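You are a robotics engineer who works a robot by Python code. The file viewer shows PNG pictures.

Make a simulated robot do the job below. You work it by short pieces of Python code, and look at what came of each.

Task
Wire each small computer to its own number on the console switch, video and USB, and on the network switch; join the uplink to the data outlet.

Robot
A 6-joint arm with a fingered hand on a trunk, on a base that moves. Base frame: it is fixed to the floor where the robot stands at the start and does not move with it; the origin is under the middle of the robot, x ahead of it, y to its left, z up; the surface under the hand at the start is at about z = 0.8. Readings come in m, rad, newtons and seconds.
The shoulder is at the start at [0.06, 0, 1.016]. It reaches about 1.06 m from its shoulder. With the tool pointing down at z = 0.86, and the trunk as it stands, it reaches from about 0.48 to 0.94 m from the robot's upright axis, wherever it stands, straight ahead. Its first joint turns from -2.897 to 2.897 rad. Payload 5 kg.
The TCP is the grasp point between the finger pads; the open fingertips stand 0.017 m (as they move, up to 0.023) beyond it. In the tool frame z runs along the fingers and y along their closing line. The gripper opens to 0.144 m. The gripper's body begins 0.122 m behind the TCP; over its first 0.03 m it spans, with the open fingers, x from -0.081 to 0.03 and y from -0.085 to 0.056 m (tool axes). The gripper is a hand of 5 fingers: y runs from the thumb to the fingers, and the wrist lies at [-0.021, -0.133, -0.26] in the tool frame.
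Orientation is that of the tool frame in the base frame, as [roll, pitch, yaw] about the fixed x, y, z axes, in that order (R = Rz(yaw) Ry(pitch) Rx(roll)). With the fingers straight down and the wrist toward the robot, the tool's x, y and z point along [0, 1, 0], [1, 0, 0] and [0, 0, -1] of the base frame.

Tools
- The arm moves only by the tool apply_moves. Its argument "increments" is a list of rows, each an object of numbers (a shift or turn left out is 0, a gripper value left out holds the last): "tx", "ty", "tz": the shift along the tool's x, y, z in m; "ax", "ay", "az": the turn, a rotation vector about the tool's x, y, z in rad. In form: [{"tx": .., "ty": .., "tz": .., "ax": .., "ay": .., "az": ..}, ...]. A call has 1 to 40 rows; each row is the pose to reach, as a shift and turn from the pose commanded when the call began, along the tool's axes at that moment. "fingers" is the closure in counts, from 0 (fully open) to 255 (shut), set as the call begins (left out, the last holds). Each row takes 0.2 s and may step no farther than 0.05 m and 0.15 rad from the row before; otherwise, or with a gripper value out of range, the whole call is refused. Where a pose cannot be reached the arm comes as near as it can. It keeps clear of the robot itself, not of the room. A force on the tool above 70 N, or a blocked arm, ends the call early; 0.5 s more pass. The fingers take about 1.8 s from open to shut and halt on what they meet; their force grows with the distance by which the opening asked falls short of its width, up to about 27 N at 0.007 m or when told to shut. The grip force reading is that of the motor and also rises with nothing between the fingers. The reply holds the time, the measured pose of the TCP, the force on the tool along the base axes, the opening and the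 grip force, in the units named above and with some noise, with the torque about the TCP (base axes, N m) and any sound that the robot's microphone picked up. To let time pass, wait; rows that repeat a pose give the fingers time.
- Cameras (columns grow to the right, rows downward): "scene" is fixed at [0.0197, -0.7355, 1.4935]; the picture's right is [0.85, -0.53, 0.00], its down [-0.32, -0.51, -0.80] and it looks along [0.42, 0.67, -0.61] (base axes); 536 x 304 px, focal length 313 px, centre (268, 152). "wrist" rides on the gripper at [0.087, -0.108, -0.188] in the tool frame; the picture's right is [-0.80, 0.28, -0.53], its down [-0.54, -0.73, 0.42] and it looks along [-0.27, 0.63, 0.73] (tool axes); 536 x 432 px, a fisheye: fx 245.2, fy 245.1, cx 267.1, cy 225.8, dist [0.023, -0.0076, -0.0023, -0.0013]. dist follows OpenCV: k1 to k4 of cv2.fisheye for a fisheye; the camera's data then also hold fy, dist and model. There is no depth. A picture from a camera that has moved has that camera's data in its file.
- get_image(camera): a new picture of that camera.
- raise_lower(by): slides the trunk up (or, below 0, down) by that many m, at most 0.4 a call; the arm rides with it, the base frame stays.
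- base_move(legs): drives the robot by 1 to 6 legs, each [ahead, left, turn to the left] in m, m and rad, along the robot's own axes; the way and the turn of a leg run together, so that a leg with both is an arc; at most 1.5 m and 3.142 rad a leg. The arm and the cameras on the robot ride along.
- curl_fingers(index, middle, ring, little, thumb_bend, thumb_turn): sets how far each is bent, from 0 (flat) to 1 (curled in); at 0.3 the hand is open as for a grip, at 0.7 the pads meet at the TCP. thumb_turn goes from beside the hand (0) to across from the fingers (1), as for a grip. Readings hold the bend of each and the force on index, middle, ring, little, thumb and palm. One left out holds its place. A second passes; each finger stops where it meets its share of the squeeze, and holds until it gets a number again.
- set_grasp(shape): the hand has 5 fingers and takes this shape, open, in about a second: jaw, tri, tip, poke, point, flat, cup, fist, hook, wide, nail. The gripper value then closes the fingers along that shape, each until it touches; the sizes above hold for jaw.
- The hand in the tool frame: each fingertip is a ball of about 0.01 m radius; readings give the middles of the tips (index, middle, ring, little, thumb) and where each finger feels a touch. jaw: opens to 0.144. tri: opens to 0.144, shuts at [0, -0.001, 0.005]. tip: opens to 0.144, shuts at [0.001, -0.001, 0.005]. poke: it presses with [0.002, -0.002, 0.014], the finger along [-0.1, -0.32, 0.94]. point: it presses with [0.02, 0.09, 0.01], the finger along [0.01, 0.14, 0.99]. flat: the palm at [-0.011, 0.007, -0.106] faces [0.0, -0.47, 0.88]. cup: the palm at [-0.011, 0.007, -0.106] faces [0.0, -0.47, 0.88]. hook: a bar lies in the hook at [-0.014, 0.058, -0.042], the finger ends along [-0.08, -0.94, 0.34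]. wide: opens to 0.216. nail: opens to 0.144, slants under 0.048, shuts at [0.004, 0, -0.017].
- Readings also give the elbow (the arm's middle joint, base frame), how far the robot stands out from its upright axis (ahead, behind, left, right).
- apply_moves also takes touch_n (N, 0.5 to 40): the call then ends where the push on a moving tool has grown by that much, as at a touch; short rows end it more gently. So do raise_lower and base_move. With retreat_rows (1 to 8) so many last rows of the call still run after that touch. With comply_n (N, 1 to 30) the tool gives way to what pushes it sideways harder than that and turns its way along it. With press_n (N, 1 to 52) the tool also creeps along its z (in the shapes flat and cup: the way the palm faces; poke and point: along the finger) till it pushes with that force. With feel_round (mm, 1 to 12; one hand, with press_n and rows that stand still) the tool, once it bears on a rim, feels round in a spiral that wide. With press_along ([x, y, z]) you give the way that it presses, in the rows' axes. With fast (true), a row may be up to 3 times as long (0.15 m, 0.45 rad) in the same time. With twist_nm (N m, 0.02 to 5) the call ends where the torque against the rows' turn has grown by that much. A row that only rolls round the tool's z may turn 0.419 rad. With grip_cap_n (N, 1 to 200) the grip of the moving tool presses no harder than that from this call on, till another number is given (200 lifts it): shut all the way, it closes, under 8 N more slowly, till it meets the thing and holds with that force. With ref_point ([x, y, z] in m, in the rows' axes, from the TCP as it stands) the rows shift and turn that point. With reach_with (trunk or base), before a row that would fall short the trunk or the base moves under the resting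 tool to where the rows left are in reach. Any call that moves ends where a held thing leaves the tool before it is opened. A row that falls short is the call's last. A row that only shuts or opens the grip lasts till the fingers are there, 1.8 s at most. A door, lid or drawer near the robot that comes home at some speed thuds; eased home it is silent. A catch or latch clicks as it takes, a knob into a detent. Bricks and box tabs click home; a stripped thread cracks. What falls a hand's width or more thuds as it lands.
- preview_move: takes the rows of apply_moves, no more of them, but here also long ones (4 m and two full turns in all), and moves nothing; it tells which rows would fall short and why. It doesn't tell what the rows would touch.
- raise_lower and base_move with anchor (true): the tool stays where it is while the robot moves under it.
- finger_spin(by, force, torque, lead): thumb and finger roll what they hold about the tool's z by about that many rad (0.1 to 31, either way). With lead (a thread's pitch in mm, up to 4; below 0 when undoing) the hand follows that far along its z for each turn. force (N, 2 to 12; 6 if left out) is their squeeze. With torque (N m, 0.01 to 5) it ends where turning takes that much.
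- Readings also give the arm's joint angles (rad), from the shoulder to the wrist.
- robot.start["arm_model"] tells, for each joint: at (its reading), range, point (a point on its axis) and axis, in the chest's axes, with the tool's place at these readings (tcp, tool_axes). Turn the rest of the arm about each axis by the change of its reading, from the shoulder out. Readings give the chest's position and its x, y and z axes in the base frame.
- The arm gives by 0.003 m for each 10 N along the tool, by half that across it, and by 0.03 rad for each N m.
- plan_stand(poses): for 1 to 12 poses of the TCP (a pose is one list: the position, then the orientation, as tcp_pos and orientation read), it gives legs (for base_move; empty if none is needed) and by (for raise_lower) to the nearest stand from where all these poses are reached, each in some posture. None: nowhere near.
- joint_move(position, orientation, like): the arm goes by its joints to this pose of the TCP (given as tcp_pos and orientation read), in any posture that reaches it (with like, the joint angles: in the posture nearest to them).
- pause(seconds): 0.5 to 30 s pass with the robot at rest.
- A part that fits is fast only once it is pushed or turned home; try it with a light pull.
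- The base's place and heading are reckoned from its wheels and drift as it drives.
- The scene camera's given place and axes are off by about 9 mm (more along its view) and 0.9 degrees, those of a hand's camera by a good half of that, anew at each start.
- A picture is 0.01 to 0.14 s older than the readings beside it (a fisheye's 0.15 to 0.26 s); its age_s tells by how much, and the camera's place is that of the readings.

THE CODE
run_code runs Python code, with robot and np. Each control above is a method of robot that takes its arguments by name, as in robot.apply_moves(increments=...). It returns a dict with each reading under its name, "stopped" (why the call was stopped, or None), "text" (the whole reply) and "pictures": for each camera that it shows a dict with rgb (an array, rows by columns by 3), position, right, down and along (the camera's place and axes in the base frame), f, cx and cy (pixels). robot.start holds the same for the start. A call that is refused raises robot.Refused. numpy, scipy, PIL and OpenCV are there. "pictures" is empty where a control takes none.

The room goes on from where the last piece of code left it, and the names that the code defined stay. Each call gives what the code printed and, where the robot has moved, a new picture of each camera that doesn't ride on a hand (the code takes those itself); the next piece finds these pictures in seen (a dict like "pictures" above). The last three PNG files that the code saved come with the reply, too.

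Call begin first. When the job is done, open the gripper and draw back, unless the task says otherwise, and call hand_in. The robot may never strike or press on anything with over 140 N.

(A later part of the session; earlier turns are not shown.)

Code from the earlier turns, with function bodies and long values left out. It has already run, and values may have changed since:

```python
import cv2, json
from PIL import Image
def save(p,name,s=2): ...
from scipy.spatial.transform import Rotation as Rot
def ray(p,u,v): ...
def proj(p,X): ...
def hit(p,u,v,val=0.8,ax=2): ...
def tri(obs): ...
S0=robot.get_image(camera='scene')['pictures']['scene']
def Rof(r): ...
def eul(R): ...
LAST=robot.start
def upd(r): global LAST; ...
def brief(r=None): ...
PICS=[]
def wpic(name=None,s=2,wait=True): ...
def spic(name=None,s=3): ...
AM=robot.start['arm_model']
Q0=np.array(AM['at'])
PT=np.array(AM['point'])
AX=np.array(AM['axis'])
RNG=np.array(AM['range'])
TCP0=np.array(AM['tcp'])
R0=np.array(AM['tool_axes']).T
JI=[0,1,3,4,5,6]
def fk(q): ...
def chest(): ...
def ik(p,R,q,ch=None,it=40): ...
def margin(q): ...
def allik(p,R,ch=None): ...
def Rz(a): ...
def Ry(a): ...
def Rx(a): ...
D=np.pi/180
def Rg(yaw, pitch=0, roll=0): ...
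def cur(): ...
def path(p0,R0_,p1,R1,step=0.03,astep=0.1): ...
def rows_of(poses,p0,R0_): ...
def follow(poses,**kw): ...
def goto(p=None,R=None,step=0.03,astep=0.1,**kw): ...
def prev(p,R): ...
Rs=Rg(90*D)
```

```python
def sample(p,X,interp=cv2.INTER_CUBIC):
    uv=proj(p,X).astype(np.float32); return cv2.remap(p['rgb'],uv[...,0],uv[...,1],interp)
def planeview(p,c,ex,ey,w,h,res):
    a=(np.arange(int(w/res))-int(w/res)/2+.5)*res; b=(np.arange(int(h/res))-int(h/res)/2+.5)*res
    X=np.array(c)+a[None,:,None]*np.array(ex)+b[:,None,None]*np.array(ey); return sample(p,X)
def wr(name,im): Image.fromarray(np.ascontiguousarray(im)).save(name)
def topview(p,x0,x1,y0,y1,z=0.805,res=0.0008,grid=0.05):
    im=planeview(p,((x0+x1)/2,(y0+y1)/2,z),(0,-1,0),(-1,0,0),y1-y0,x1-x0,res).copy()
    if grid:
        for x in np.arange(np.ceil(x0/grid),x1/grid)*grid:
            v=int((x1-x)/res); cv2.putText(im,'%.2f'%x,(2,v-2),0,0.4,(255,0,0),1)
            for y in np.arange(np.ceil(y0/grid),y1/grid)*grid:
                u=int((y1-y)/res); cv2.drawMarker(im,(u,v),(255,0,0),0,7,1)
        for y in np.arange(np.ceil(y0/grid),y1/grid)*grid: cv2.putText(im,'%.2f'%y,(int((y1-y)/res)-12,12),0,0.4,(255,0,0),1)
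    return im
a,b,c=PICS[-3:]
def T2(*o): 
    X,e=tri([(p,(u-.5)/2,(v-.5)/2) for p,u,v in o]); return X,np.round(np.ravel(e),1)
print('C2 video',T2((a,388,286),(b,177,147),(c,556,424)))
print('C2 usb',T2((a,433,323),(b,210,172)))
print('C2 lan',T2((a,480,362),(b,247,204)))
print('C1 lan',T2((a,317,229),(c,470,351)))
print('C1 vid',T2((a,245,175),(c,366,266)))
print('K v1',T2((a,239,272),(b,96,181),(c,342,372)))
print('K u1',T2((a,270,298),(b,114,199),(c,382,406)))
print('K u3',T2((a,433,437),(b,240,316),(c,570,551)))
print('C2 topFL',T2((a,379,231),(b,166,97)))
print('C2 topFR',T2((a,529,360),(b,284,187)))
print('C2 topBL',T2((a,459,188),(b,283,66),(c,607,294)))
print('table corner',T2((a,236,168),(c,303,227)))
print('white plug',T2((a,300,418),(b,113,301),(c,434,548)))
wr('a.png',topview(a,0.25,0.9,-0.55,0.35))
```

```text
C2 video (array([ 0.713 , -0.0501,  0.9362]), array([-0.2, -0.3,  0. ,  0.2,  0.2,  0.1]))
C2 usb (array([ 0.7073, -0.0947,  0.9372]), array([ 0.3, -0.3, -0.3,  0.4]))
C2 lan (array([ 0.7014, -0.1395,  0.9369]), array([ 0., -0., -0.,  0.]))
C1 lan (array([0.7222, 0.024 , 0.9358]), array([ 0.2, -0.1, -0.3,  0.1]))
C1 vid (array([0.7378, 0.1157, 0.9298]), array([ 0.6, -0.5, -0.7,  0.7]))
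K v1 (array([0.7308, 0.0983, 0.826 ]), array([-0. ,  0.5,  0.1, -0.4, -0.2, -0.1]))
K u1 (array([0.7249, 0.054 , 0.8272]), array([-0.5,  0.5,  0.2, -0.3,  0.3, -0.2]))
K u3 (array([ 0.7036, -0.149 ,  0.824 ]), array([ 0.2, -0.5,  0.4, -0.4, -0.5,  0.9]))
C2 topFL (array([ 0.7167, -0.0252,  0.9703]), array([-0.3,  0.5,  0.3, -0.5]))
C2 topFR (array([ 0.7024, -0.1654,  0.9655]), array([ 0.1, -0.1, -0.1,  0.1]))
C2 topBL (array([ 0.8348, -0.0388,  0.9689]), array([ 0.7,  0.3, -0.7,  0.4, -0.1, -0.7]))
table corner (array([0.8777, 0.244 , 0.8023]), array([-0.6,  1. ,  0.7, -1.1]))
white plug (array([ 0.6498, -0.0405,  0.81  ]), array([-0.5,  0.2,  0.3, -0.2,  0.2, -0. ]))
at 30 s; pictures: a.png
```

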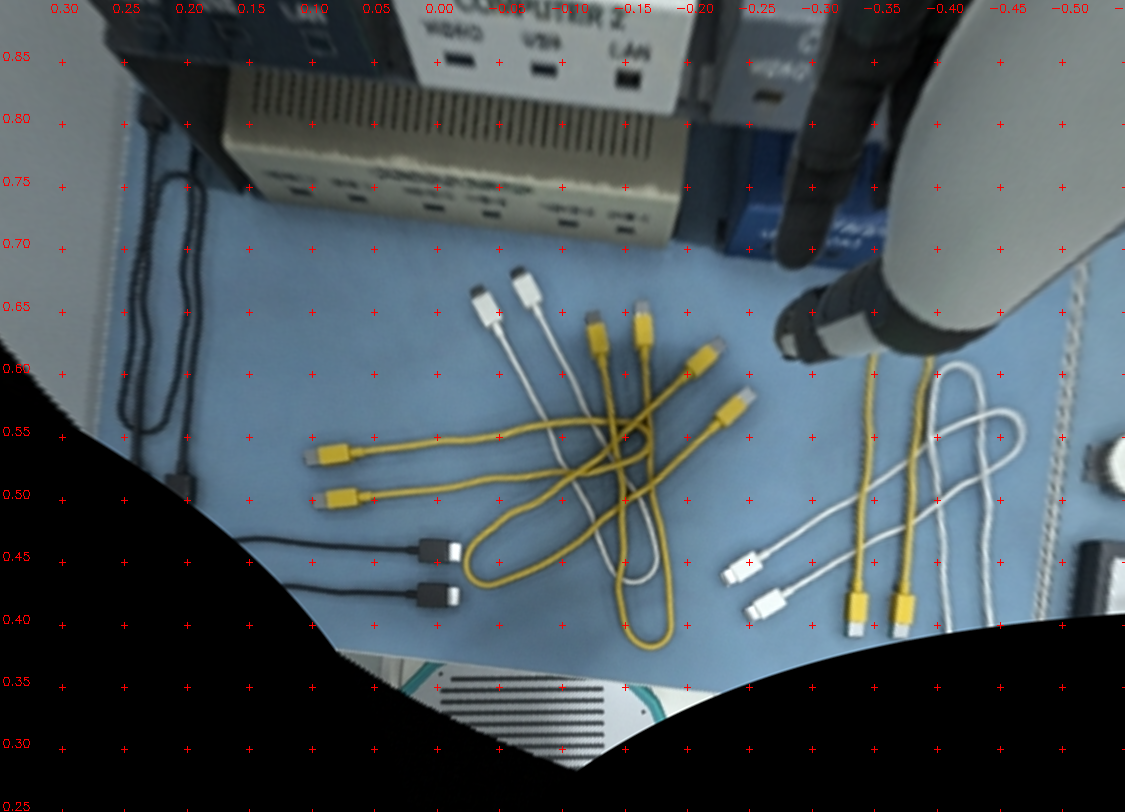

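```python
YAW=-6.9*D; OT=np.array([0.7195,0.0,0.0])   # table frame: u into the ports (0 at faces), v left
def toT(X): return (np.asarray(X,float)-OT)@Rz(YAW)
def frT(X): return np.asarray(X,float)@Rz(YAW).T+OT
def RT(yaw,pitch=0,roll=0): return Rg(YAW+yaw*D,pitch*D,roll*D)
# room corner line
print(toT(hit(a,278/2,0,0.88,0)),toT(hit(a,240/2,115/2,0.88,0)))
n1=np.cross(ray(a,139,0),ray(a,120,57.5)); n2=np.cross(ray(c,192.5,0),ray(c,152,112)); n3=np.cross(ray(S0,322,0),ray(S0,316,60))
A=np.array([n1[:2],n2[:2],n3[:2]]);bb=np.array([n1@(a['position']-[0,0,1]),n2@(c['position']-[0,0,1]),n3@(S0['position']-[0,0,1])])
print(np.linalg.solve(A[:2],bb[:2]),np.linalg.lstsq(A,bb,rcond=None)[0],toT(np.r_[np.linalg.solve(A[:2],bb[:2]),0]))
print(toT([0.8777,0.244,.8]),toT([0.4037,0.2911,.8]),toT([0.315,-0.4745,.8]))
HAND=np.array([[0,-0.018,0.004,0.009],[0,-0.032,-0.02,0.013],[0,-0.05,-0.055,0.017],[0,-0.05,-0.10,0.03],[0,-0.05,-0.14,0.035],
 [0,0.018,0.005,0.009],[0.003,0.036,-0.02,0.012],[0.006,0.052,-0.055,0.013],[0.012,0.04,-0.11,0.02],
 [-0.015,0.043,-0.06,0.013],[-0.04,0.04,-0.07,0.013],[-0.065,0.035,-0.08,0.013],[-0.015,0.01,-0.055,0.012],[-0.04,0.005,-0.065,0.012],[-0.06,0.0,-0.075,0.012],
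 [-0.06,0.02,-0.12,0.022],[-0.02,0.025,-0.125,0.025],[-0.025,-0.03,-0.16,0.045],[-0.021,-0.091,-0.204,0.048],[0.087,-0.108,-0.188,0.03],[-0.021,-0.133,-0.26,0.06]])
WALLV=0.275
def boxd(P,lo,hi):
    d=np.maximum(np.array(lo)-P,P-np.array(hi)); return np.linalg.norm(np.maximum(d,0),axis=-1)+np.minimum(d.max(-1),0)
def clear(p,R,q=None):
    P=toT(np.array(p)+HAND[:,:3]@R.T); r=HAND[:,3]
    if q is not None:
        cp,cR=chest(); _,_,pts,_=fk(q); pts=toT(pts@cR.T+cp); ex=np.array([pts[2]+(pts[4]-pts[2])*k for k in (0,.3,.6,.8)]); P=np.r_[P,ex]; r=np.r_[r,[0.08,0.06,0.06,0.065]]
    return dict(table=round((P[:,2]-0.8-r).min(),3),dev=round((boxd(P,(0,-0.5,0.8),(0.2,0.16,0.972))-r).min(),3),wall=round((WALLV-P[:,1]-r).min(),3),back=round((0.13-P[:,0]-r).min(),3))
def check(p,R,q=None,p0=None,R0_=None,verbose=True):
    if p0 is None: p0,R0_=cur()
    q=np.array(LAST['joint angles']) if q is None else q; m=9;cl={};jump=0;emax=0
    for pp,RR in path(p0,R0_,np.array(p,float),R,0.015,0.05):
        qn,e=ik(pp,RR,q); jump=max(jump,np.abs(qn-q).max()); q=qn; m=min(m,margin(q)); emax=max(emax,e)
        for k,v in clear(pp,RR,q).items(): cl[k]=min(cl.get(k,9),float(v))
    if verbose: print('q',np.round(q,2),'margin %.2f jump %.2f err %.4f'%(m,jump,emax),cl)
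    return q,m,jump,emax,cl
V=[((-0.10,-0.10,0.90),RT(90,0,0)),((-0.08,-0.2,0.88),RT(70,0,15)),((-0.08,-0.35,0.88),RT(60,0,20)),((-0.08,-0.5,0.88),RT(60,0,20)),((-0.10,-0.4,0.90),RT(110,0,20)),((-0.10,-0.25,0.90),RT(130,0,10)),((-0.10,-0.1,0.90),RT(110,10,10))]
q=None;p0=None;R0_=None
for t,R in V:
    q=check(frT(t),R,q,p0,R0_)[0];p0=frT(t);R0_=R; print(R[:,2], toT(p0+R@[0.087,-0.108,-0.188]))
```

```text
[0.1291 0.2694 1.0261] [0.1286 0.2734 0.8762]
[0.8774 0.2505] [0.8768 0.2501] [0.1266 0.2677 0.    ]
[0.1277 0.2612 0.8   ] [-0.3485  0.2511  0.8   ] [-0.3446 -0.5197  0.8   ]
q [ 0.22  0.08  0.    2.11  0.1   0.37 -0.35] margin 0.45 jump 0.04 err 0.0000 {'table': 0.086, 'dev': 0.035, 'wall': 0.239, 'back': 0.165}
[ 0.  0. -1.] [-0.208 -0.013  1.088]
q [ 0.35  0.32  0.    1.78 -0.27  0.77 -0.03] margin 0.49 jump 0.06 err 0.0000 {'table': 0.062, 'dev': -0.007, 'wall': 0.266, 'back': 0.123}
[-0.2308  0.1171 -0.9659] [-0.1025 -0.0992  1.0895]
q [ 0.59  0.51  0.    1.49 -0.28  0.99 -0.2 ] margin 0.81 jump 0.04 err 0.0000 {'table': 0.06, 'dev': -0.011, 'wall': 0.314, 'back': 0.119}
[-0.2735  0.2054 -0.9397] [-0.0687 -0.2561  1.0936]
q [ 0.79  0.76  0.    1.08 -0.27  1.18 -0.49] margin 1.05 jump 0.05 err 0.0000 {'table': 0.06, 'dev': -0.011, 'wall': 0.375, 'back': 0.119}
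[-0.2735  0.2054 -0.9397] [-0.0687 -0.4061  1.0936]
q [ 0.71  0.6   0.    1.29 -0.08  1.27 -1.4 ] margin 1.06 jump 0.05 err 0.0001 {'table': 0.061, 'dev': -0.011, 'wall': 0.404, 'back': 0.119}
[-0.3331 -0.0775 -0.9397] [-0.1647 -0.331   1.1136]
q [ 0.57  0.4   0.    1.64  0.22  1.14 -1.73] margin 0.93 jump 0.04 err 0.0000 {'table': 0.08, 'dev': 0.007, 'wall': 0.35, 'back': 0.132}
[-0.1455 -0.0948 -0.9848] [-0.2124 -0.2307  1.1039]
q [ 0.34  0.27  0.    1.83  0.3   0.91 -1.08] margin 0.74 jump 0.06 err 0.0000 {'table': 0.083, 'dev': 0.008, 'wall': 0.304, 'back': 0.138}
[-0.2059  0.1304 -0.9698] [-0.1854 -0.0746  1.116 ]
at 30 s; pictures: none, as the robot has not moved
```

```python
WALLV=0.262
def safe_goto(t,R,mincl=0.015,**kw):
    p=frT(t); q,m,j,e,cl=check(p,R,verbose=False)
    if m<0.05 or e>0.002 or j>0.5 or min(cl.values())<mincl:
        print('REFUSED',t,np.round(q,2),m,j,e,cl); return None
    return goto(p,R,**kw)
V=[((-0.10,-0.10,0.90),RT(90,0,0)),((-0.06,-0.2,0.88),RT(70,0,-15)),((-0.06,-0.35,0.87),RT(60,0,-20)),((-0.06,-0.47,0.87),RT(60,0,-20)),((-0.06,-0.45,0.88),RT(100,0,-25)),((-0.06,-0.3,0.88),RT(125,0,-15)),((-0.06,-0.1,0.88),RT(120,15,-10))]
q=None;p0=None;R0_=None
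for t,R in V:
    q=check(frT(t),R,q,p0,R0_)[0];p0=frT(t);R0_=R; print(R[:,2], toT(p0+R@[0.087,-0.108,-0.188]))
```

```text
q [ 0.22  0.08  0.    2.11  0.1   0.37 -0.35] margin 0.45 jump 0.04 err 0.0000 {'table': 0.086, 'dev': 0.035, 'wall': 0.226, 'back': 0.165}
[ 0.  0. -1.] [-0.208 -0.013  1.088]
q [ 0.3   0.15  0.    2.21 -2.34  0.2   2.35] margin 0.36 jump 0.71 err 0.0001 {'table': 0.062, 'dev': 0.011, 'wall': 0.251, 'back': 0.141}
[ 0.2308 -0.1171 -0.9659] [-0.174  -0.0659  1.0336]
q [ 0.55  0.27  0.    2.13 -2.91  0.31  2.82] margin -0.05 jump 0.08 err 0.0000 {'table': 0.051, 'dev': 0.012, 'wall': 0.281, 'back': 0.142}
[ 0.2735 -0.2054 -0.9397] [-0.1601 -0.1918  1.0097]
q [ 0.77  0.41  0.    1.93 -3.72  0.25  3.52] margin -0.86 jump 0.10 err 0.0000 {'table': 0.051, 'dev': 0.018, 'wall': 0.322, 'back': 0.148}
[ 0.2735 -0.2054 -0.9397] [-0.1601 -0.3118  1.0097]
q [ 0.98  0.58  0.    1.68 -5.08  1.01  3.93] margin -2.22 jump 0.21 err 0.0000 {'table': 0.052, 'dev': 0.018, 'wall': 0.371, 'back': 0.148}
[ 0.422   0.0229 -0.9063] [-0.2497 -0.3951  1.0047]
q [ 0.79  0.52  0.    1.67 -5.49  1.17  4.01] margin -2.62 jump 0.04 err 0.0000 {'table': 0.06, 'dev': -0.001, 'wall': 0.391, 'back': 0.129}
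[ 0.2283  0.1219 -0.9659] [-0.2352 -0.3165  1.0336]
q [ 0.48  0.41  0.    1.84 -5.42  1.02  4.43] margin -2.62 jump 0.03 err 0.0000 {'table': 0.063, 'dev': -0.016, 'wall': 0.324, 'back': 0.114}
[ 0.0527  0.3039 -0.9513] [-0.2005 -0.1403  1.0623]
at 30 s; pictures: none, as the robot has not moved
```

```python
V=[((-0.10,-0.10,0.90),RT(90,0,0)),((-0.09,-0.22,0.88),RT(100,0,-10)),((-0.08,-0.36,0.87),RT(100,0,-22)),((-0.08,-0.48,0.87),RT(95,0,-25)),((-0.10,-0.40,0.88),RT(125,0,-10)),((-0.10,-0.15,0.88),RT(125,0,-10)),((-0.14,-0.1,0.90),RT(90,0,15)),((-0.10,-0.15,0.90),RT(45,0,0)),((-0.08,-0.38,0.90),RT(30,10,0)),((-0.07,-0.3,0.88),RT(0,40,0)),((-0.07,-0.05,0.88),RT(0,40,0))]
q=None;p0=None;R0_=None
for t,R in V:
    q=check(frT(t),R,q,p0,R0_)[0];p0=frT(t);R0_=R
```

```text
q [ 0.22  0.08  0.    2.11  0.1   0.37 -0.35] margin 0.45 jump 0.04 err 0.0000 {'table': 0.086, 'dev': 0.035, 'wall': 0.226, 'back': 0.165}
q [ 0.57  0.19  0.    2.1   1.17  0.54 -1.87] margin 0.43 jump 0.21 err 0.0000 {'table': 0.064, 'dev': 0.035, 'wall': 0.261, 'back': 0.165}
q [ 0.88  0.41  0.    1.94  1.34  0.88 -2.4 ] margin 0.47 jump 0.08 err 0.0000 {'table': 0.051, 'dev': 0.037, 'wall': 0.313, 'back': 0.167}
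q [ 1.03  0.58  0.    1.71  1.26  0.97 -2.38] margin 0.60 jump 0.03 err 0.0000 {'table': 0.05, 'dev': 0.041, 'wall': 0.39, 'back': 0.171}
q [ 0.93  0.61  0.    1.49  0.56  1.32 -2.25] margin 0.64 jump 0.07 err 0.0000 {'table': 0.051, 'dev': 0.033, 'wall': 0.43, 'back': 0.163}
q [ 0.54  0.25  0.    2.03  0.93  0.88 -2.11] margin 0.54 jump 0.04 err 0.0000 {'table': 0.064, 'dev': 0.033, 'wall': 0.312, 'back': 0.163}
q [ 0.21  0.12  0.    1.98 -0.14  0.76 -0.33] margin 0.50 jump 0.14 err 0.0000 {'table': 0.066, 'dev': 0.035, 'wall': 0.245, 'back': 0.165}
q [ 0.1   0.13  0.    2.04 -1.    0.75  1.19] margin 0.51 jump 0.10 err 0.0000 {'table': 0.082, 'dev': 0.046, 'wall': 0.24, 'back': 0.173}
q [ 0.57  0.28  0.    1.87 -0.7   0.49  0.99] margin 0.52 jump 0.03 err 0.0000 {'table': 0.086, 'dev': 0.044, 'wall': 0.26, 'back': 0.173}
q [ 0.33  0.22  0.    2.22 -1.89  0.59  3.  ] margin 0.00 jump 0.16 err 0.0000 {'table': 0.067, 'dev': 0.047, 'wall': 0.286, 'back': 0.177}
q [-0.27  0.27  0.    2.15 -1.57  1.05  2.87] margin 0.01 jump 0.04 err 0.0000 {'table': 0.067, 'dev': 0.058, 'wall': 0.119, 'back': 0.188}
at 30 s; pictures: none, as the robot has not moved
```

```python
CAL=[a,b,c]
for t,R in V[:9]:
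    r=safe_goto(t,R)
    if r is None or r['stopped']: break
    CAL.append(wpic()); print(LAST['joint angles'],LAST['chest position'])
def front(p,v0=0.18,v1=-0.52,z0=0.79,z1=0.98,u=0,res=0.0005):
    return planeview(p,frT((u,(v0+v1)/2,(z0+z1)/2)),Rz(YAW)@[0,-1,0],(0,0,-1),v0-v1,z1-z0,res)
wr('a.png',np.vstack([front(p) for p in CAL[3:6]])); wr('b.png',np.vstack([front(p) for p in CAL[6:9]])); save(CAL[5],'c.png')
```

```text
[0.222, 0.077, 0.0, 2.114, 0.112, 0.358, -0.365] [0.0004, -0.0007, 1.0155]
[0.578, 0.19, 0.0, 2.103, 1.157, 0.541, -1.864] [0.0004, -0.0011, 1.0155]
[0.878, 0.405, 0.0, 1.951, 1.339, 0.881, -2.403] [0.0002, -0.0003, 1.0163]
[1.025, 0.576, 0.0, 1.71, 1.262, 0.97, -2.374] [0.0002, -0.0007, 1.0163]
[0.927, 0.6, 0.0, 1.497, 0.569, 1.314, -2.255] [0.0003, -0.0006, 1.0163]
[0.541, 0.243, 0.0, 2.035, 0.934, 0.876, -2.115] [0.0004, 0.0002, 1.0163]
[0.209, 0.122, 0.0, 1.984, -0.152, 0.763, -0.319] [0.0006, -0.0006, 1.0159]
[0.105, 0.127, 0.0, 2.049, -0.997, 0.742, 1.19] [0.0006, -0.0006, 1.0159]
[0.567, 0.281, 0.0, 1.868, -0.714, 0.497, 1.004] [0.0019, -0.0008, 1.0157]
at 53 s; pictures: scene, a.png, b.png, c.png
```

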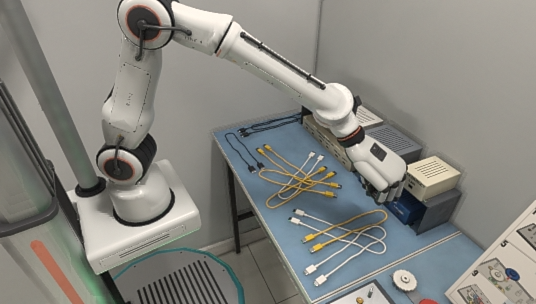

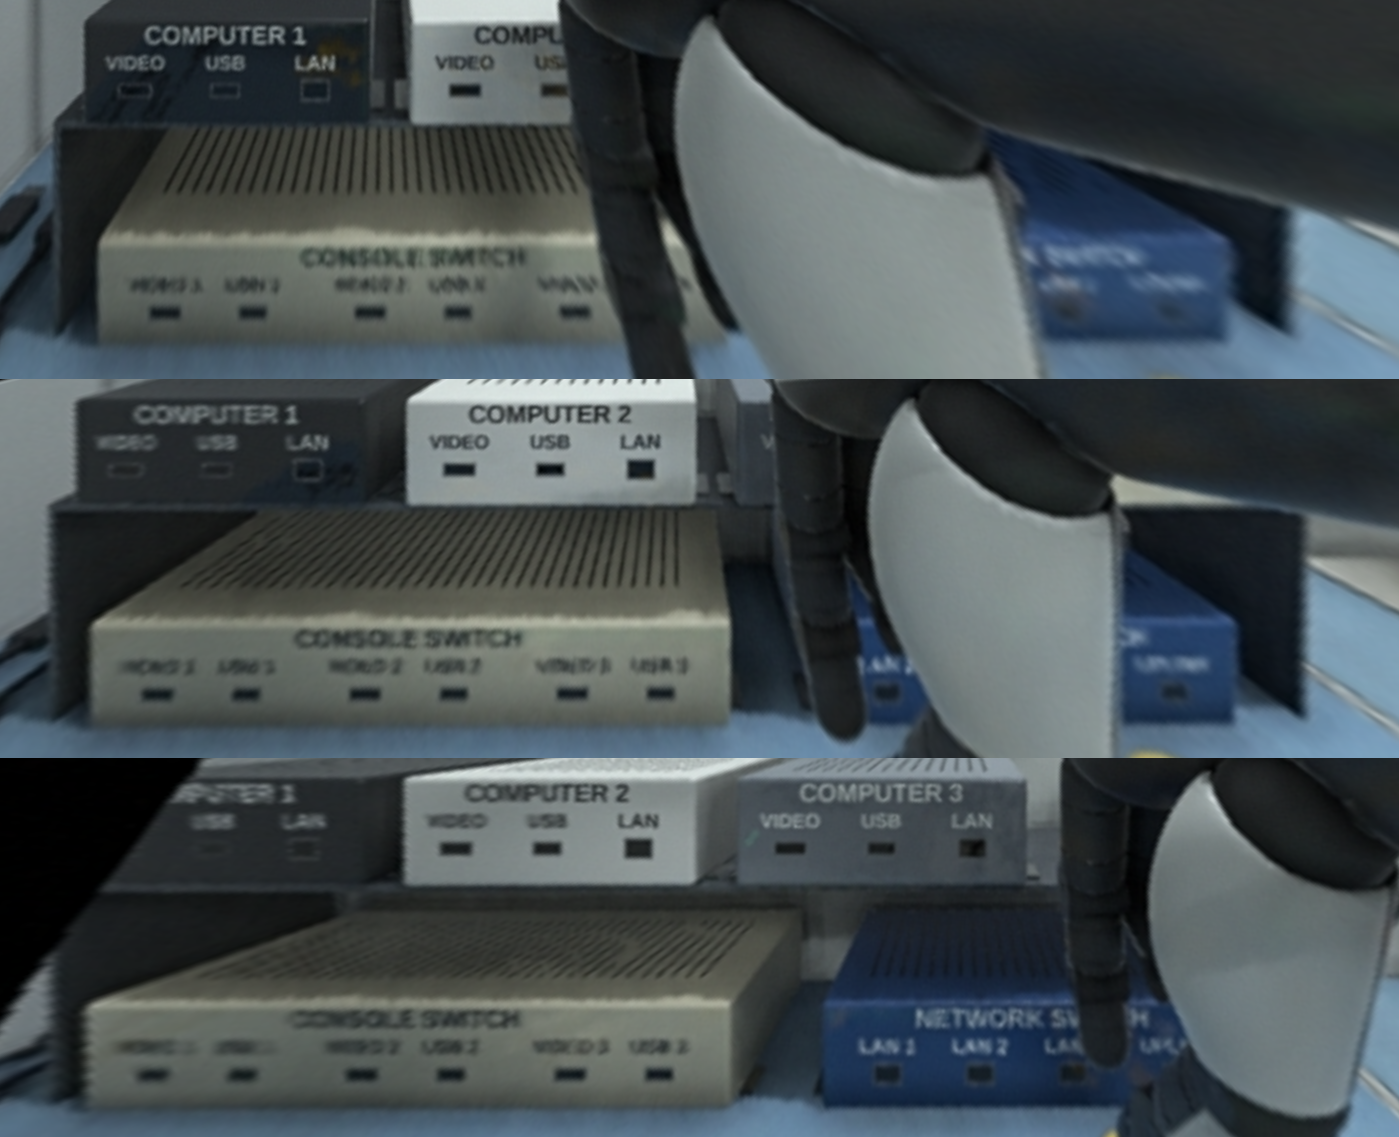

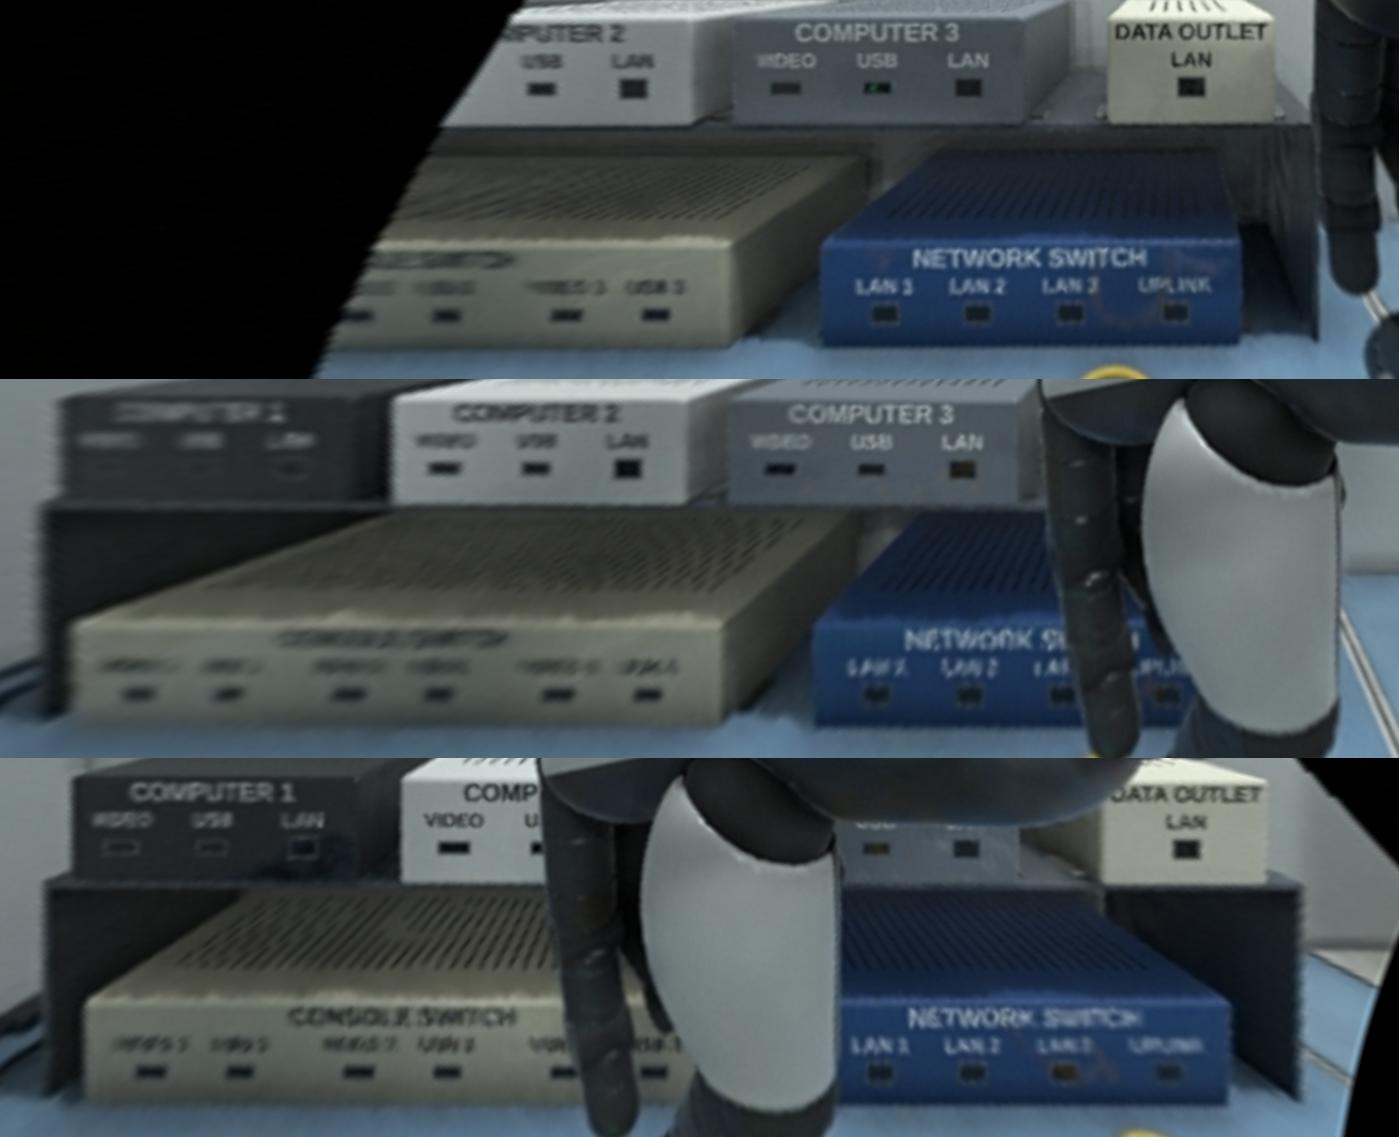

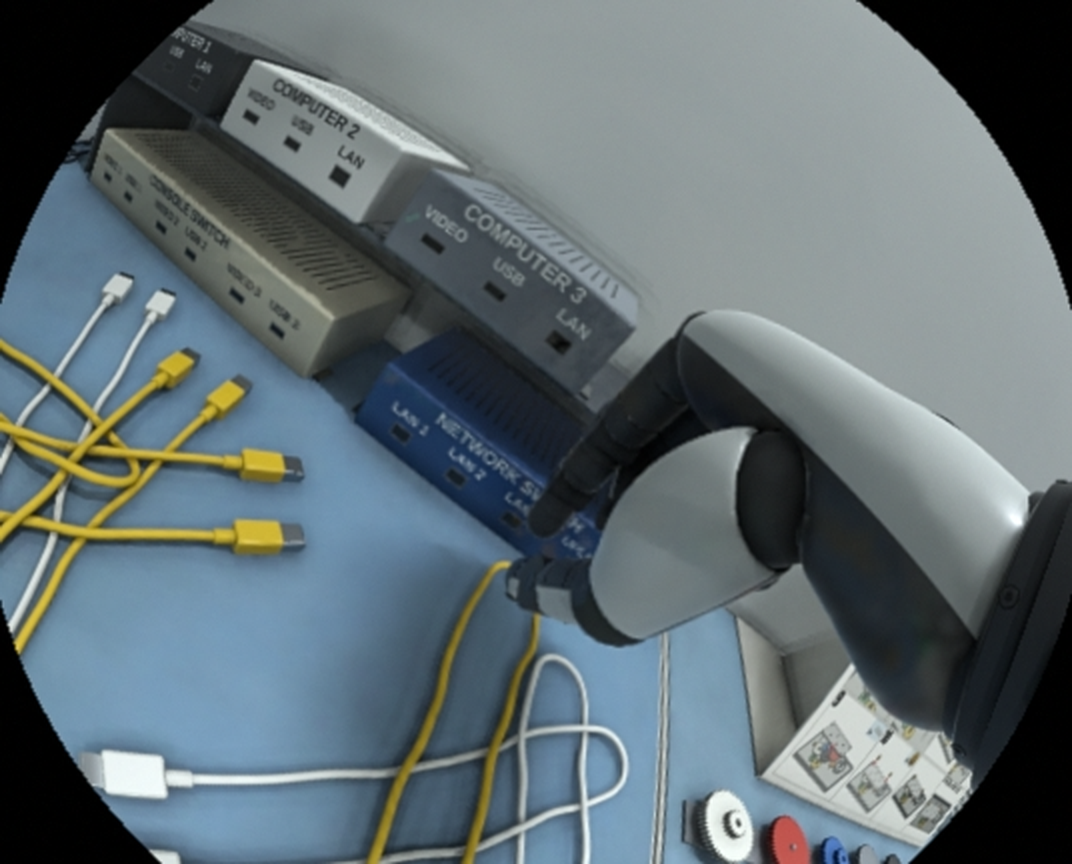

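```python
from scipy.optimize import least_squares
PORT={'C1V':(0.113,.935),'C1U':(.0675,.935),'C1L':(.0225,.935),'C2V':(-.05,.935),'C2U':(-.095,.935),'C2L':(-.14,.935),'C3V':(-.215,.935),'C3U':(-.26,.935),'C3L':(-.306,.935),'OUT':(-.4155,.935),
'KV1':(.098,.823),'KU1':(.0535,.823),'KV2':(-.004,.823),'KU2':(-.048,.823),'KV3':(-.106,.823),'KU3':(-.1505,.823),'N1':(-.2635,.823),'N2':(-.31,.823),'N3':(-.3565,.823),'UP':(-.4075,.823)}
PX={k:frT((0,v,z)) for k,(v,z) in PORT.items()}
HM=np.zeros((432,536),np.uint8)
cv2.fillPoly(HM,[(np.array([(495,570),(520,505),(590,390),(680,305),(760,300),(1072,470),(1072,864),(900,730),(790,600),(640,655),(500,615)])/2).astype(np.int32)],1)
yy,xx=np.mgrid[:432,:536]; HM[np.hypot(xx-267,yy-226)>262]=1; HM[:3]=1;HM[-3:]=1
# nominal mount from the data
Ms=[(p['R'].T@(p['position']-p['tcp']),p['R'].T@np.array([p['right'],p['down'],p['along']]).T) for p in CAL]
print(np.array([m[0] for m in Ms]))
MT0=np.mean([m[0] for m in Ms],0); MR0=Rot.from_matrix([m[1] for m in Ms]).mean().as_matrix(); print(MR0)
MT=MT0.copy();MR=MR0.copy()
def recam(p,mt=None,mr=None):
    mt=MT if mt is None else mt; mr=MR if mr is None else mr
    q=dict(p); q['position']=p['tcp']+p['R']@mt; C=p['R']@mr; q['right'],q['down'],q['along']=C.T; return q
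EV=Rz(YAW)@np.array([0,1.,0]);EU=Rz(YAW)@np.array([1.,0,0]);EZ=np.array([0,0,1.])
def vis(p,X,ex,ey,w,h):
    uv=proj(p,np.array([X+ex*i*w/2+ey*j*h/2 for i in(-1,0,1) for j in (-1,0,1)]))
    if uv.min()<0 or uv[:,0].max()>535 or uv[:,1].max()>431: return False
    return not HM[uv[:,1].astype(int),uv[:,0].astype(int)].any()
def gray(im): return im.astype(np.float32).mean(-1)
def portfind(p,k,X,sr=0.007,res=0.00025):
    typ='L' if (k[-1]=='L' or k[0] in 'NOU') else ('V' if 'V' in k else 'U')
    w,h={'L':(0.013,0.0095),'V':(0.015,0.0056),'U':(0.0135,0.0056)}[typ]
    g=gray(planeview(p,X,-EV,-EZ,0.024+2*sr,0.015+2*sr,res))
    a_=(np.arange(96)-47.5)*res;b_=(np.arange(60)-29.5)*res
    T=1-((np.abs(a_)[None]<w/2)&(np.abs(b_)[:,None]<h/2)).astype(np.float32); T=cv2.GaussianBlur(T,(0,0),3)
    m=cv2.matchTemplate(g,T,cv2.TM_CCOEFF_NORMED); j,i=np.unravel_index(m.argmax(),m.shape)
    if not(0<i<m.shape[1]-1 and 0<j<m.shape[0]-1): return None,0
    di=(m[j,i-1]-m[j,i+1])/(2*(m[j,i-1]-2*m[j,i]+m[j,i+1]));dj=(m[j-1,i]-m[j+1,i])/(2*(m[j-1,i]-2*m[j,i]+m[j+1,i]))
    return X-EV*(i+di-(m.shape[1]-1)/2)*res-EZ*(j+dj-(m.shape[0]-1)/2)*res,m.max()
def collect(CAL,sr):
    OBS=[]
    for n,p0 in enumerate(CAL):
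        p=recam(p0)
        for k,X in PX.items():
            if not vis(p,X,EV,EZ,0.03,0.02): continue
            d=p['position']-X
            if abs(d@EU)/np.linalg.norm(d)<0.35: continue
            Y,s=portfind(p,k,X,sr)
            if s>0.7: OBS.append((n,k,proj(p,Y),s))
    return OBS
OBS=collect(CAL,0.009); print(len(OBS))
KS=list(PX)
def ba(CAL,OBS,sp=0.0004,sa=0.001):
    global MT,MR
    n=len(CAL); ni=np.array([o[0] for o in OBS]); ki=np.array([KS.index(o[1]) for o in OBS]); uv=np.array([o[2] for o in OBS])
    X0=np.array([PX[k] for k in KS]); Rs_=np.array([p['R'] for p in CAL]);Ts_=np.array([p['tcp'] for p in CAL])
    base=dict(CAL[0]); base.update(position=np.zeros(3),right=np.array([1.,0,0]),down=np.array([0,1.,0]),along=np.array([0,0,1.]))
    def res(x):
        mt=MT0+x[:3];mr=Rot.from_rotvec(x[3:6]).as_matrix()@MR0; X=X0+x[6:66].reshape(-1,3); dp=x[66:].reshape(n,6)
        R=Rot.from_rotvec(dp[:,3:]).as_matrix()@Rs_; T=Ts_+dp[:,:3]
        Xt=np.einsum('nji,nj->ni',R[ni],X[ki]-T[ni]); e=proj(base,(Xt-mt)@mr)-uv
        return np.r_[e.ravel()/0.25,x[:3]/0.006,x[3:6]/0.012,x[6:66]/0.02,(dp[:,:3]/sp).ravel(),(dp[:,3:]/sa).ravel()]
    s=least_squares(res,np.zeros(66+6*n),loss='soft_l1',x_scale=0.001); x=s.x
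    cov=np.linalg.inv(s.jac.T@s.jac); print('mount',x[:6],'sd',np.sqrt(np.diag(cov))[:6],'rms px',np.sqrt(np.mean((res(x)[:2*len(OBS)]*.25)**2)))
    MT=MT0+x[:3];MR=Rot.from_rotvec(x[3:6]).as_matrix()@MR0
    for i,k in enumerate(KS): PX[k]=X0[i]+x[6+3*i:9+3*i]
    print(x[66:].reshape(n,6)*1000)
    for i,k in enumerate(KS): print(k,toT(PX[k]),(ki==i).sum())
ba(CAL,OBS)
```

```text
[[ 0.0879 -0.1077 -0.189 ]
 [ 0.0877 -0.1075 -0.1899]
 [ 0.0878 -0.1072 -0.1884]
 [ 0.0865 -0.1082 -0.19  ]
 [ 0.0883 -0.1093 -0.1904]
 [ 0.0877 -0.1077 -0.1897]
 [ 0.0893 -0.1077 -0.189 ]
 [ 0.0891 -0.1083 -0.1891]
 [ 0.0897 -0.1081 -0.1897]
 [ 0.0871 -0.1078 -0.1891]
 [ 0.0884 -0.1082 -0.19  ]
 [ 0.0871 -0.1096 -0.1902]]
[[-0.7963 -0.5422 -0.2682]
 [ 0.2835 -0.7262  0.6263]
 [-0.5344  0.4227  0.7319]]
98
mount [ 0.0007 -0.0045  0.0007  0.0066 -0.0025  0.0073] sd [0.0013 0.0008 0.0016 0.0023 0.0014 0.0017] rms px 0.4468050890743045
[[-0.0057  0.168  -0.0384  0.1391 -0.2074  0.03  ]
 [-0.0783 -0.5267  0.02    0.1475 -0.2893 -0.3476]
 [ 0.4095 -0.1632  0.0304  0.1912 -0.3057 -0.1038]
 [ 0.0145  0.0763 -0.0797  0.2683 -0.0541  0.2307]
 [-0.1642  0.096   0.2085  0.0778  0.156   0.4106]
 [ 0.6463 -0.0457  0.8967 -0.0035 -0.043  -0.3502]
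 [ 0.2731  0.7936  0.0588  0.1427 -0.0351  0.0839]
 [-0.2469 -0.4979 -0.6179 -1.2583  0.257  -0.0824]
 [-1.3074  0.1815 -0.3975 -0.216   0.2335 -0.2515]
 [ 0.5445 -0.3161  0.1537  0.1691 -0.5948 -0.8453]
 [-0.5515  0.2977 -0.0468 -0.1401  0.9922  1.5595]
 [ 0.      0.      0.      0.      0.      0.    ]]
C1V [-0.     0.113  0.935] 0
C1U [-0.      0.0675  0.935 ] 0
C1L [-0.      0.0225  0.935 ] 0
C2V [-0.0052 -0.0528  0.9319] 9
C2U [-0.0053 -0.0977  0.9319] 5
C2L [-0.0054 -0.1428  0.932 ] 6
C3V [-0.0058 -0.2178  0.9321] 4
C3U [-0.0061 -0.263   0.9322] 4
C3L [-0.0062 -0.3081  0.9323] 4
OUT [-0.0069 -0.4183  0.9325] 3
KV1 [-0.0041  0.0978  0.819 ] 7
KU1 [-0.0038  0.054   0.8186] 9
KV2 [-0.0046 -0.0055  0.8193] 10
KU2 [-0.005  -0.0496  0.8195] 9
KV3 [-0.0053 -0.1087  0.8196] 6
KU3 [-0.0055 -0.1528  0.8196] 6
N1 [-0.0062 -0.266   0.82  ] 4
N2 [-0.0063 -0.312   0.82  ] 5
N3 [-0.0063 -0.3582  0.8199] 3
UP [-0.0068 -0.4102  0.8201] 4
at 53 s; pictures: none, as the robot has not moved
```

```python
for i in range(6):
    p=wpic(); print(p['tcp'],LAST['orientation'],p['position'],p['right'],p['along'],LAST['joint angles'],LAST.get('mean force'))
for i in range(3):
    p=robot.get_image(camera='wrist')['pictures']['wrist']; print(p['position'],p['right'],p['along'])
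```

```text
[ 0.5961 -0.3668  0.9007] [-3.141, -0.172, 0.4] [ 0.6025 -0.2452  1.103 ] [-0.6959 -0.6016  0.3924] [ 0.1138 -0.6317 -0.7668] [0.567, 0.281, 0.0, 1.868, -0.714, 0.497, 1.004] [-0.07, -0.02, -0.2]
[ 0.5961 -0.3668  0.9007] [-3.141, -0.172, 0.4] [ 0.6025 -0.2452  1.103 ] [-0.6959 -0.6015  0.3924] [ 0.1138 -0.6317 -0.7668] [0.567, 0.281, 0.0, 1.868, -0.714, 0.497, 1.004] [-0.23, -0.39, -0.15]
[ 0.5961 -0.3668  0.9007] [-3.141, -0.172, 0.4] [ 0.6025 -0.2452  1.103 ] [-0.6959 -0.6015  0.3924] [ 0.1138 -0.6317 -0.7668] [0.567, 0.281, 0.0, 1.868, -0.714, 0.497, 1.004] [0.04, -0.49, 0.01]
[ 0.5961 -0.3668  0.9007] [-3.141, -0.172, 0.4] [ 0.6025 -0.2452  1.103 ] [-0.6959 -0.6015  0.3924] [ 0.1138 -0.6317 -0.7668] [0.567, 0.281, 0.0, 1.868, -0.714, 0.497, 1.004] [-0.17, 0.12, 0.27]
[ 0.5961 -0.3668  0.9007] [-3.141, -0.172, 0.4] [ 0.6025 -0.2452  1.103 ] [-0.6959 -0.6015  0.3924] [ 0.1138 -0.6317 -0.7668] [0.567, 0.281, 0.0, 1.868, -0.714, 0.497, 1.004] [-0.09, 0.07, -0.23]
[ 0.5961 -0.3667  0.9007] [-3.141, -0.172, 0.4] [ 0.6025 -0.2452  1.103 ] [-0.6959 -0.6016  0.3924] [ 0.1138 -0.6317 -0.7668] [0.567, 0.281, 0.0, 1.868, -0.714, 0.497, 1.004] [0.25, 0.06, 0.0]
[ 0.6025 -0.2452  1.103 ] [-0.6959 -0.6016  0.3924] [ 0.1138 -0.6317 -0.7668]
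[ 0.6025 -0.2452  1.103 ] [-0.6959 -0.6016  0.3924] [ 0.1138 -0.6317 -0.7668]
[ 0.6025 -0.2452  1.103 ] [-0.6959 -0.6016  0.3924] [ 0.1138 -0.6317 -0.7668]
at 56 s; pictures: scene
```

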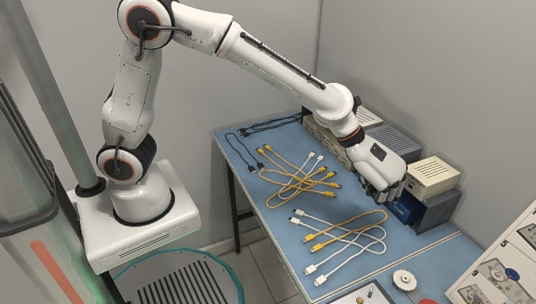

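```python
def fromcam(p):
    C=np.array([p['right'],p['down'],p['along']]).T; R=Rot.from_matrix(C@MR0.T).as_matrix()
    if 'tcp_r' not in p: p['tcp_r']=p['tcp'];p['R_r']=p['R']
    p['R']=R;p['tcp']=p['position']-R@MT0; return p
for p in PICS: fromcam(p)
for p in CAL: print((p['tcp']-p['tcp_r'])*1000, Rot.from_matrix(p['R']@p['R_r'].T).as_rotvec()*1000)
OBS=collect(CAL,0.004); print(len(OBS)); ba(CAL,OBS)
```

```text
[ 0.6989  0.053  -0.4274] [-0.0892 -0.6929  1.8862]
[0.6237 0.1586 0.1607] [ 2.9449 -0.3458 -0.6148]
[ 1.0246 -0.3837 -0.9845] [-0.8247 -0.5642  0.0635]
[-0.3726 -1.3649  0.2991] [0.4848 0.829  0.6777]
[-1.3541  0.0104  0.6821] [-0.9543  0.2995 -0.0056]
[ 0.0911 -0.3436 -0.0863] [ 1.0339  1.6472 -0.5941]
[ 0.8916  1.4257 -0.0603] [-0.3642 -1.1141  1.6236]
[-0.5584  0.5108 -0.4722] [-1.3542 -0.1216 -0.7201]
[-1.0848  1.0046 -0.0666] [-0.9008  1.4914 -1.8543]
[ 0.176  -0.5687 -0.69  ] [ 2.1847 -1.3011 -2.0244]
[0.3148 0.0512 0.6017] [-1.3748  0.5129  1.3513]
[-2.0591  0.7132  0.7042] [-1.4133  2.0639 -0.6285]
101
mount [ 0.0025 -0.0044  0.0017  0.0094 -0.0023  0.007 ] sd [0.0007 0.0007 0.0014 0.002  0.0013 0.0017] rms px 0.06008282324783134
[[-0.1824 -0.1067 -0.0784  0.0311  0.0408 -0.1819]
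 [-0.5618 -0.3816 -0.5706 -1.7876  0.1645  0.6325]
 [-0.1393 -0.0982 -0.0257  0.0129  0.0756 -0.2408]
 [-0.1494  0.9797 -0.2805 -0.1697  0.1738  0.2611]
 [ 0.1491  0.0877  0.1133  0.3465 -0.0615 -0.1106]
 [ 0.1361  0.6356  1.1366 -0.2495 -0.1675  0.4826]
 [-0.206   0.0605 -0.0431  0.4132  0.269   0.3375]
 [ 0.1729 -0.241   0.241   0.3852 -0.1428 -0.5862]
 [ 0.197  -0.0271 -0.1369  0.4116  0.0423 -0.0119]
 [ 0.2011 -0.0646  0.0713 -0.322  -0.0201  0.0005]
 [ 0.1898 -0.099   0.0781  0.0808 -0.0211 -0.186 ]
 [ 0.      0.      0.      0.      0.      0.    ]]
C1V [-0.     0.113  0.935] 0
C1U [-0.      0.0675  0.935 ] 0
C1L [-0.      0.0225  0.935 ] 0
C2V [-0.0065 -0.0512  0.9306] 9
C2U [-0.0066 -0.0961  0.9306] 6
C2L [-0.0067 -0.1411  0.9307] 7
C3V [-0.0069 -0.2158  0.9306] 5
C3U [-0.0073 -0.261   0.9308] 4
C3L [-0.0075 -0.3059  0.9309] 4
OUT [-0.0081 -0.4156  0.9313] 3
KV1 [-0.0058  0.0989  0.818 ] 8
KU1 [-0.006  0.055  0.818] 9
KV2 [-0.0063 -0.004   0.8182] 9
KU2 [-0.0066 -0.048   0.8183] 9
KV3 [-0.0069 -0.107   0.8185] 6
KU3 [-0.007  -0.151   0.8185] 6
N1 [-0.0078 -0.264   0.8191] 4
N2 [-0.0079 -0.3099  0.819 ] 5
N3 [-0.0081 -0.3558  0.8193] 3
UP [-0.0085 -0.4075  0.8195] 4
at 56 s; pictures: none, as the robot has not moved
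```

```python
import copy,io,contextlib
def quiet(f,*a,**k):
    s=io.StringIO()
    with contextlib.redirect_stdout(s): r=f(*a,**k)
    return s.getvalue()
PXs=dict(PX);MTs,MRs=MT.copy(),MR.copy()
CALr=[dict(p,tcp=p['tcp_r'],R=p['R_r']) for p in CAL]
print('\n'.join(quiet(ba,CALr,OBS,0.0006,0.0012).split('\n')[:14]))
PX.update(PXs)
print('\n'.join(quiet(ba,CAL,OBS,0.0006,0.0012).split('\n')[:14]))
print([ (p['age_s']) for p in CAL])
```

```text
mount [ 0.0037 -0.0049  0.0008  0.0082 -0.0012  0.0077] sd [0.0009 0.001  0.0017 0.0023 0.0016 0.0019] rms px 0.057316881669353746
[[-0.0524  0.0768  0.0126 -0.0032 -0.1613  0.1101]
 [-0.2244 -0.8333 -0.0634  0.1456 -0.1501  0.0643]
 [ 0.4981 -0.288  -0.0505  0.083  -0.1914 -0.0152]
 [-0.3741  0.0254 -0.1353 -0.1779  0.2461  0.4618]
 [-0.4407  0.094   0.3587  0.0882  0.2695  0.5267]
 [ 0.4036 -0.1324  0.8366  0.1827  0.0527 -0.1737]
 [ 0.008   0.6239 -0.1989  0.0649  0.1727  0.4535]
 [ 0.1189 -0.2202 -0.4054 -0.9681  0.0207 -0.8855]
 [-0.3121  0.892  -0.2083  0.2781  0.0084 -0.3293]
 [ 0.2498 -0.3594 -0.0182 -0.0072 -0.2202 -0.4674]
 [ 0.1358  0.2753  0.1789 -0.2439 -0.0231  0.1124]
 [ 0.      0.      0.      0.      0.      0.    ]]
C1V [-0.     0.113  0.935] 0
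mount [ 0.0025 -0.0044  0.0017  0.0088 -0.0022  0.0071] sd [0.0009 0.0009 0.0017 0.0023 0.0016 0.0021] rms px 0.054685079947679925
[[-0.2916 -0.1168 -0.0843  0.1085 -0.0362 -0.2292]
 [-0.6448 -0.4125 -0.6083 -1.5682  0.0271  0.7876]
 [-0.1803 -0.1605 -0.0309  0.0544  0.0457 -0.2554]
 [-0.1114  0.9848 -0.332  -0.186   0.1178  0.1885]
 [ 0.2034  0.0954  0.1268  0.391  -0.0058 -0.1052]
 [ 0.1745  0.6585  1.1682 -0.2989 -0.1329  0.528 ]
 [-0.2906  0.0699 -0.0645  0.6386  0.3448  0.2802]
 [ 0.174  -0.2741  0.2656  0.2788 -0.116  -0.5373]
 [ 0.305  -0.061  -0.1464  0.3874  0.0327 -0.0102]
 [ 0.2488 -0.0949  0.0761 -0.4261  0.0573  0.0867]
 [ 0.2304 -0.1083  0.0595  0.0869 -0.0061 -0.2288]
 [ 0.      0.      0.      0.      0.      0.    ]]
C1V [-0.     0.113  0.935] 0
[0.172, 0.162, 0.162, 0.162, 0.162, 0.162, 0.162, 0.162, 0.179, 0.163, 0.179, 0.163]
at 56 s; pictures: none, as the robot has not moved
```

```python
def avgpose(p):
    fromcam(p); p['R']=Rot.from_matrix([p['R'],p['R_r']]).mean().as_matrix(); p['tcp']=(p['tcp']+p['tcp_r'])/2; return p
def ba2(CAL,OBS,sp=0.0005,sa=0.001,show=True):
    global MT,MR,YAW,OT,EU,EV,ZL,ZU
    n=len(CAL); ni=np.array([o[0] for o in OBS]); ki=np.array([KS.index(o[1]) for o in OBS]); uv=np.array([o[2] for o in OBS])
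    T0=np.array([toT(PX[k]) for k in KS]); up=(np.arange(20)<10)
    Rs_=np.array([p['R'] for p in CAL]);Ts_=np.array([p['tcp'] for p in CAL])
    base=dict(CAL[0]); base.update(position=np.zeros(3),right=np.array([1.,0,0]),down=np.array([0,1.,0]),along=np.array([0,0,1.]))
    def pts(x): 
        return np.c_[np.where(up,x[30],0),T0[:,1]+x[10:30],np.where(up,.931+x[8],.8185+x[9])]@Rz(YAW+x[6]).T+OT+[x[7],0,0]
    def res(x):
        mt=MT0+x[:3];mr=Rot.from_rotvec(x[3:6]).as_matrix()@MR0; X=pts(x); dp=x[31:].reshape(n,6)
        R=Rot.from_rotvec(dp[:,3:]).as_matrix()@Rs_; T=Ts_+dp[:,:3]
        Xt=np.einsum('nji,nj->ni',R[ni],X[ki]-T[ni]); e=proj(base,(Xt-mt)@mr)-uv
        return np.r_[e.ravel()/0.1,x[:3]/0.004,x[3:6]/0.008,x[10:30]/0.02,(dp[:,:3]/sp).ravel(),(dp[:,3:]/sa).ravel()]
    s=least_squares(res,np.zeros(31+6*n),loss='soft_l1',x_scale=0.001); x=s.x
    cov=np.linalg.inv(s.jac.T@s.jac); print('mount',x[:10],'sd',np.sqrt(np.diag(cov))[:10],'du',x[30],'rms px',np.sqrt(np.mean((res(x)[:2*len(OBS)]*.1)**2)),'cost',s.cost)
    X=pts(x); MT=MT0+x[:3];MR=Rot.from_rotvec(x[3:6]).as_matrix()@MR0
    YAW=YAW+x[6];OT=OT+[x[7],0,0];EV=Rz(YAW)@np.array([0,1.,0]);EU=Rz(YAW)@np.array([1.,0,0])
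    for i,k in enumerate(KS): PX[k]=X[i]
    if show:
        print(np.round(x[31:].reshape(n,6)*1000,1))
        for i,k in enumerate(KS): print(k,toT(PX[k]),(ki==i).sum())
for p in CAL: fromcam(p)
quiet(ba2,CAL,OBS); print(quiet(ba2,CAL,OBS,show=False))
for p in CAL: avgpose(p)
ba2(CAL,OBS); print(YAW/D,OT)
def tview(p,u0,u1,v0,v1,z=0.808,res=0.0005,grid=0.05):
    p=recam(p); im=planeview(p,frT(((u0+u1)/2,(v0+v1)/2,z)),-EV,-EU,v1-v0,u1-u0,res).copy()
    if grid:
        for x in np.arange(np.ceil(u0/grid),u1/grid)*grid:
            v=int((u1-x)/res); cv2.putText(im,'%.2f'%x,(2,v-2),0,0.4,(255,0,0),1)
            for y in np.arange(np.ceil(v0/grid),v1/grid)*grid:
                cv2.drawMarker(im,(int((v1-y)/res),v),(255,0,0),0,5,1)
        for y in np.arange(np.ceil(v0/grid),v1/grid)*grid: cv2.putText(im,'%.2f'%y,(int((v1-y)/res)-12,12),0,0.4,(255,0,0),1)
    return im
wr('a.png',tview(CAL[9],-0.36,0.02,-0.3,0.28)); wr('b.png',tview(CAL[11],-0.36,0.02,-0.52,-0.0)); save(CAL[6],'c.png')
```

```text
mount [ 0.0023 -0.0046  0.0012  0.0079 -0.0013  0.0077  0.     -0.      0.0006  0.001 ] sd [0.0007 0.0007 0.0015 0.0016 0.0008 0.0018 0.0019 0.0006 0.0015 0.0015] du 9.139023992153348e-05 rms px 0.049856672310612256 cost 36.030733163788284

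mount [ 0.0028 -0.0047  0.0007  0.0082 -0.0011  0.0077 -0.0002  0.0002  0.0008  0.001 ] sd [0.0006 0.0007 0.0014 0.0015 0.0007 0.0015 0.0016 0.0006 0.0013 0.0013] du 0.00012563144653903726 rms px 0.049838826277833266 cost 30.82750849138473
[[-0.4 -0.1 -0.  -0.  -0.5 -0.2]
 [-0.6 -0.8 -0.5 -0.3 -0.8  1. ]
 [ 0.3 -0.5 -0.1  0.  -0.1  0.1]
 [-0.1  0.4 -0.3 -0.2  0.5  0.6]
 [-0.1  0.1  0.3  0.4  0.4  0.3]
 [ 0.4  0.2  1.   0.1  0.2  0.3]
 [-0.1  0.3 -0.3  0.9  0.6  0.3]
 [-0.1 -0.3 -0.1 -0.4 -0.4 -1. ]
 [ 0.1  0.5 -0.1  0.4  0.  -0.5]
 [ 0.3 -0.3  0.1 -0.8  0.1  0.1]
 [ 0.1  0.1  0.5 -0.1 -0.1 -0.7]
 [ 0.   0.   0.   0.   0.   0. ]]
C1V [0.0001 0.113  0.9318] 0
C1U [0.0001 0.0675 0.9318] 0
C1L [0.0001 0.0225 0.9318] 0
C2V [ 0.0001 -0.05    0.9318] 9
C2U [ 0.0001 -0.095   0.9318] 6
C2L [ 0.0001 -0.1401  0.9318] 7
C3V [ 0.0001 -0.215   0.9318] 5
C3U [ 0.0001 -0.2601  0.9318] 4
C3L [ 0.0001 -0.3052  0.9318] 4
OUT [ 0.0001 -0.4151  0.9318] 3
KV1 [0.     0.1002 0.8195] 8
KU1 [-0.      0.0562  0.8195] 9
KV2 [ 0.     -0.0027  0.8195] 9
KU2 [ 0.     -0.0467  0.8195] 9
KV3 [ 0.     -0.1057  0.8195] 6
KU3 [-0.     -0.1498  0.8195] 6
N1 [-0.     -0.2628  0.8195] 4
N2 [-0.     -0.3089  0.8195] 5
N3 [-0.     -0.355   0.8195] 3
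UP [-0.     -0.4069  0.8195] 4
-7.156310737591061 [0.7133 0.     0.    ]
at 56 s; pictures: a.png, b.png, c.png
```

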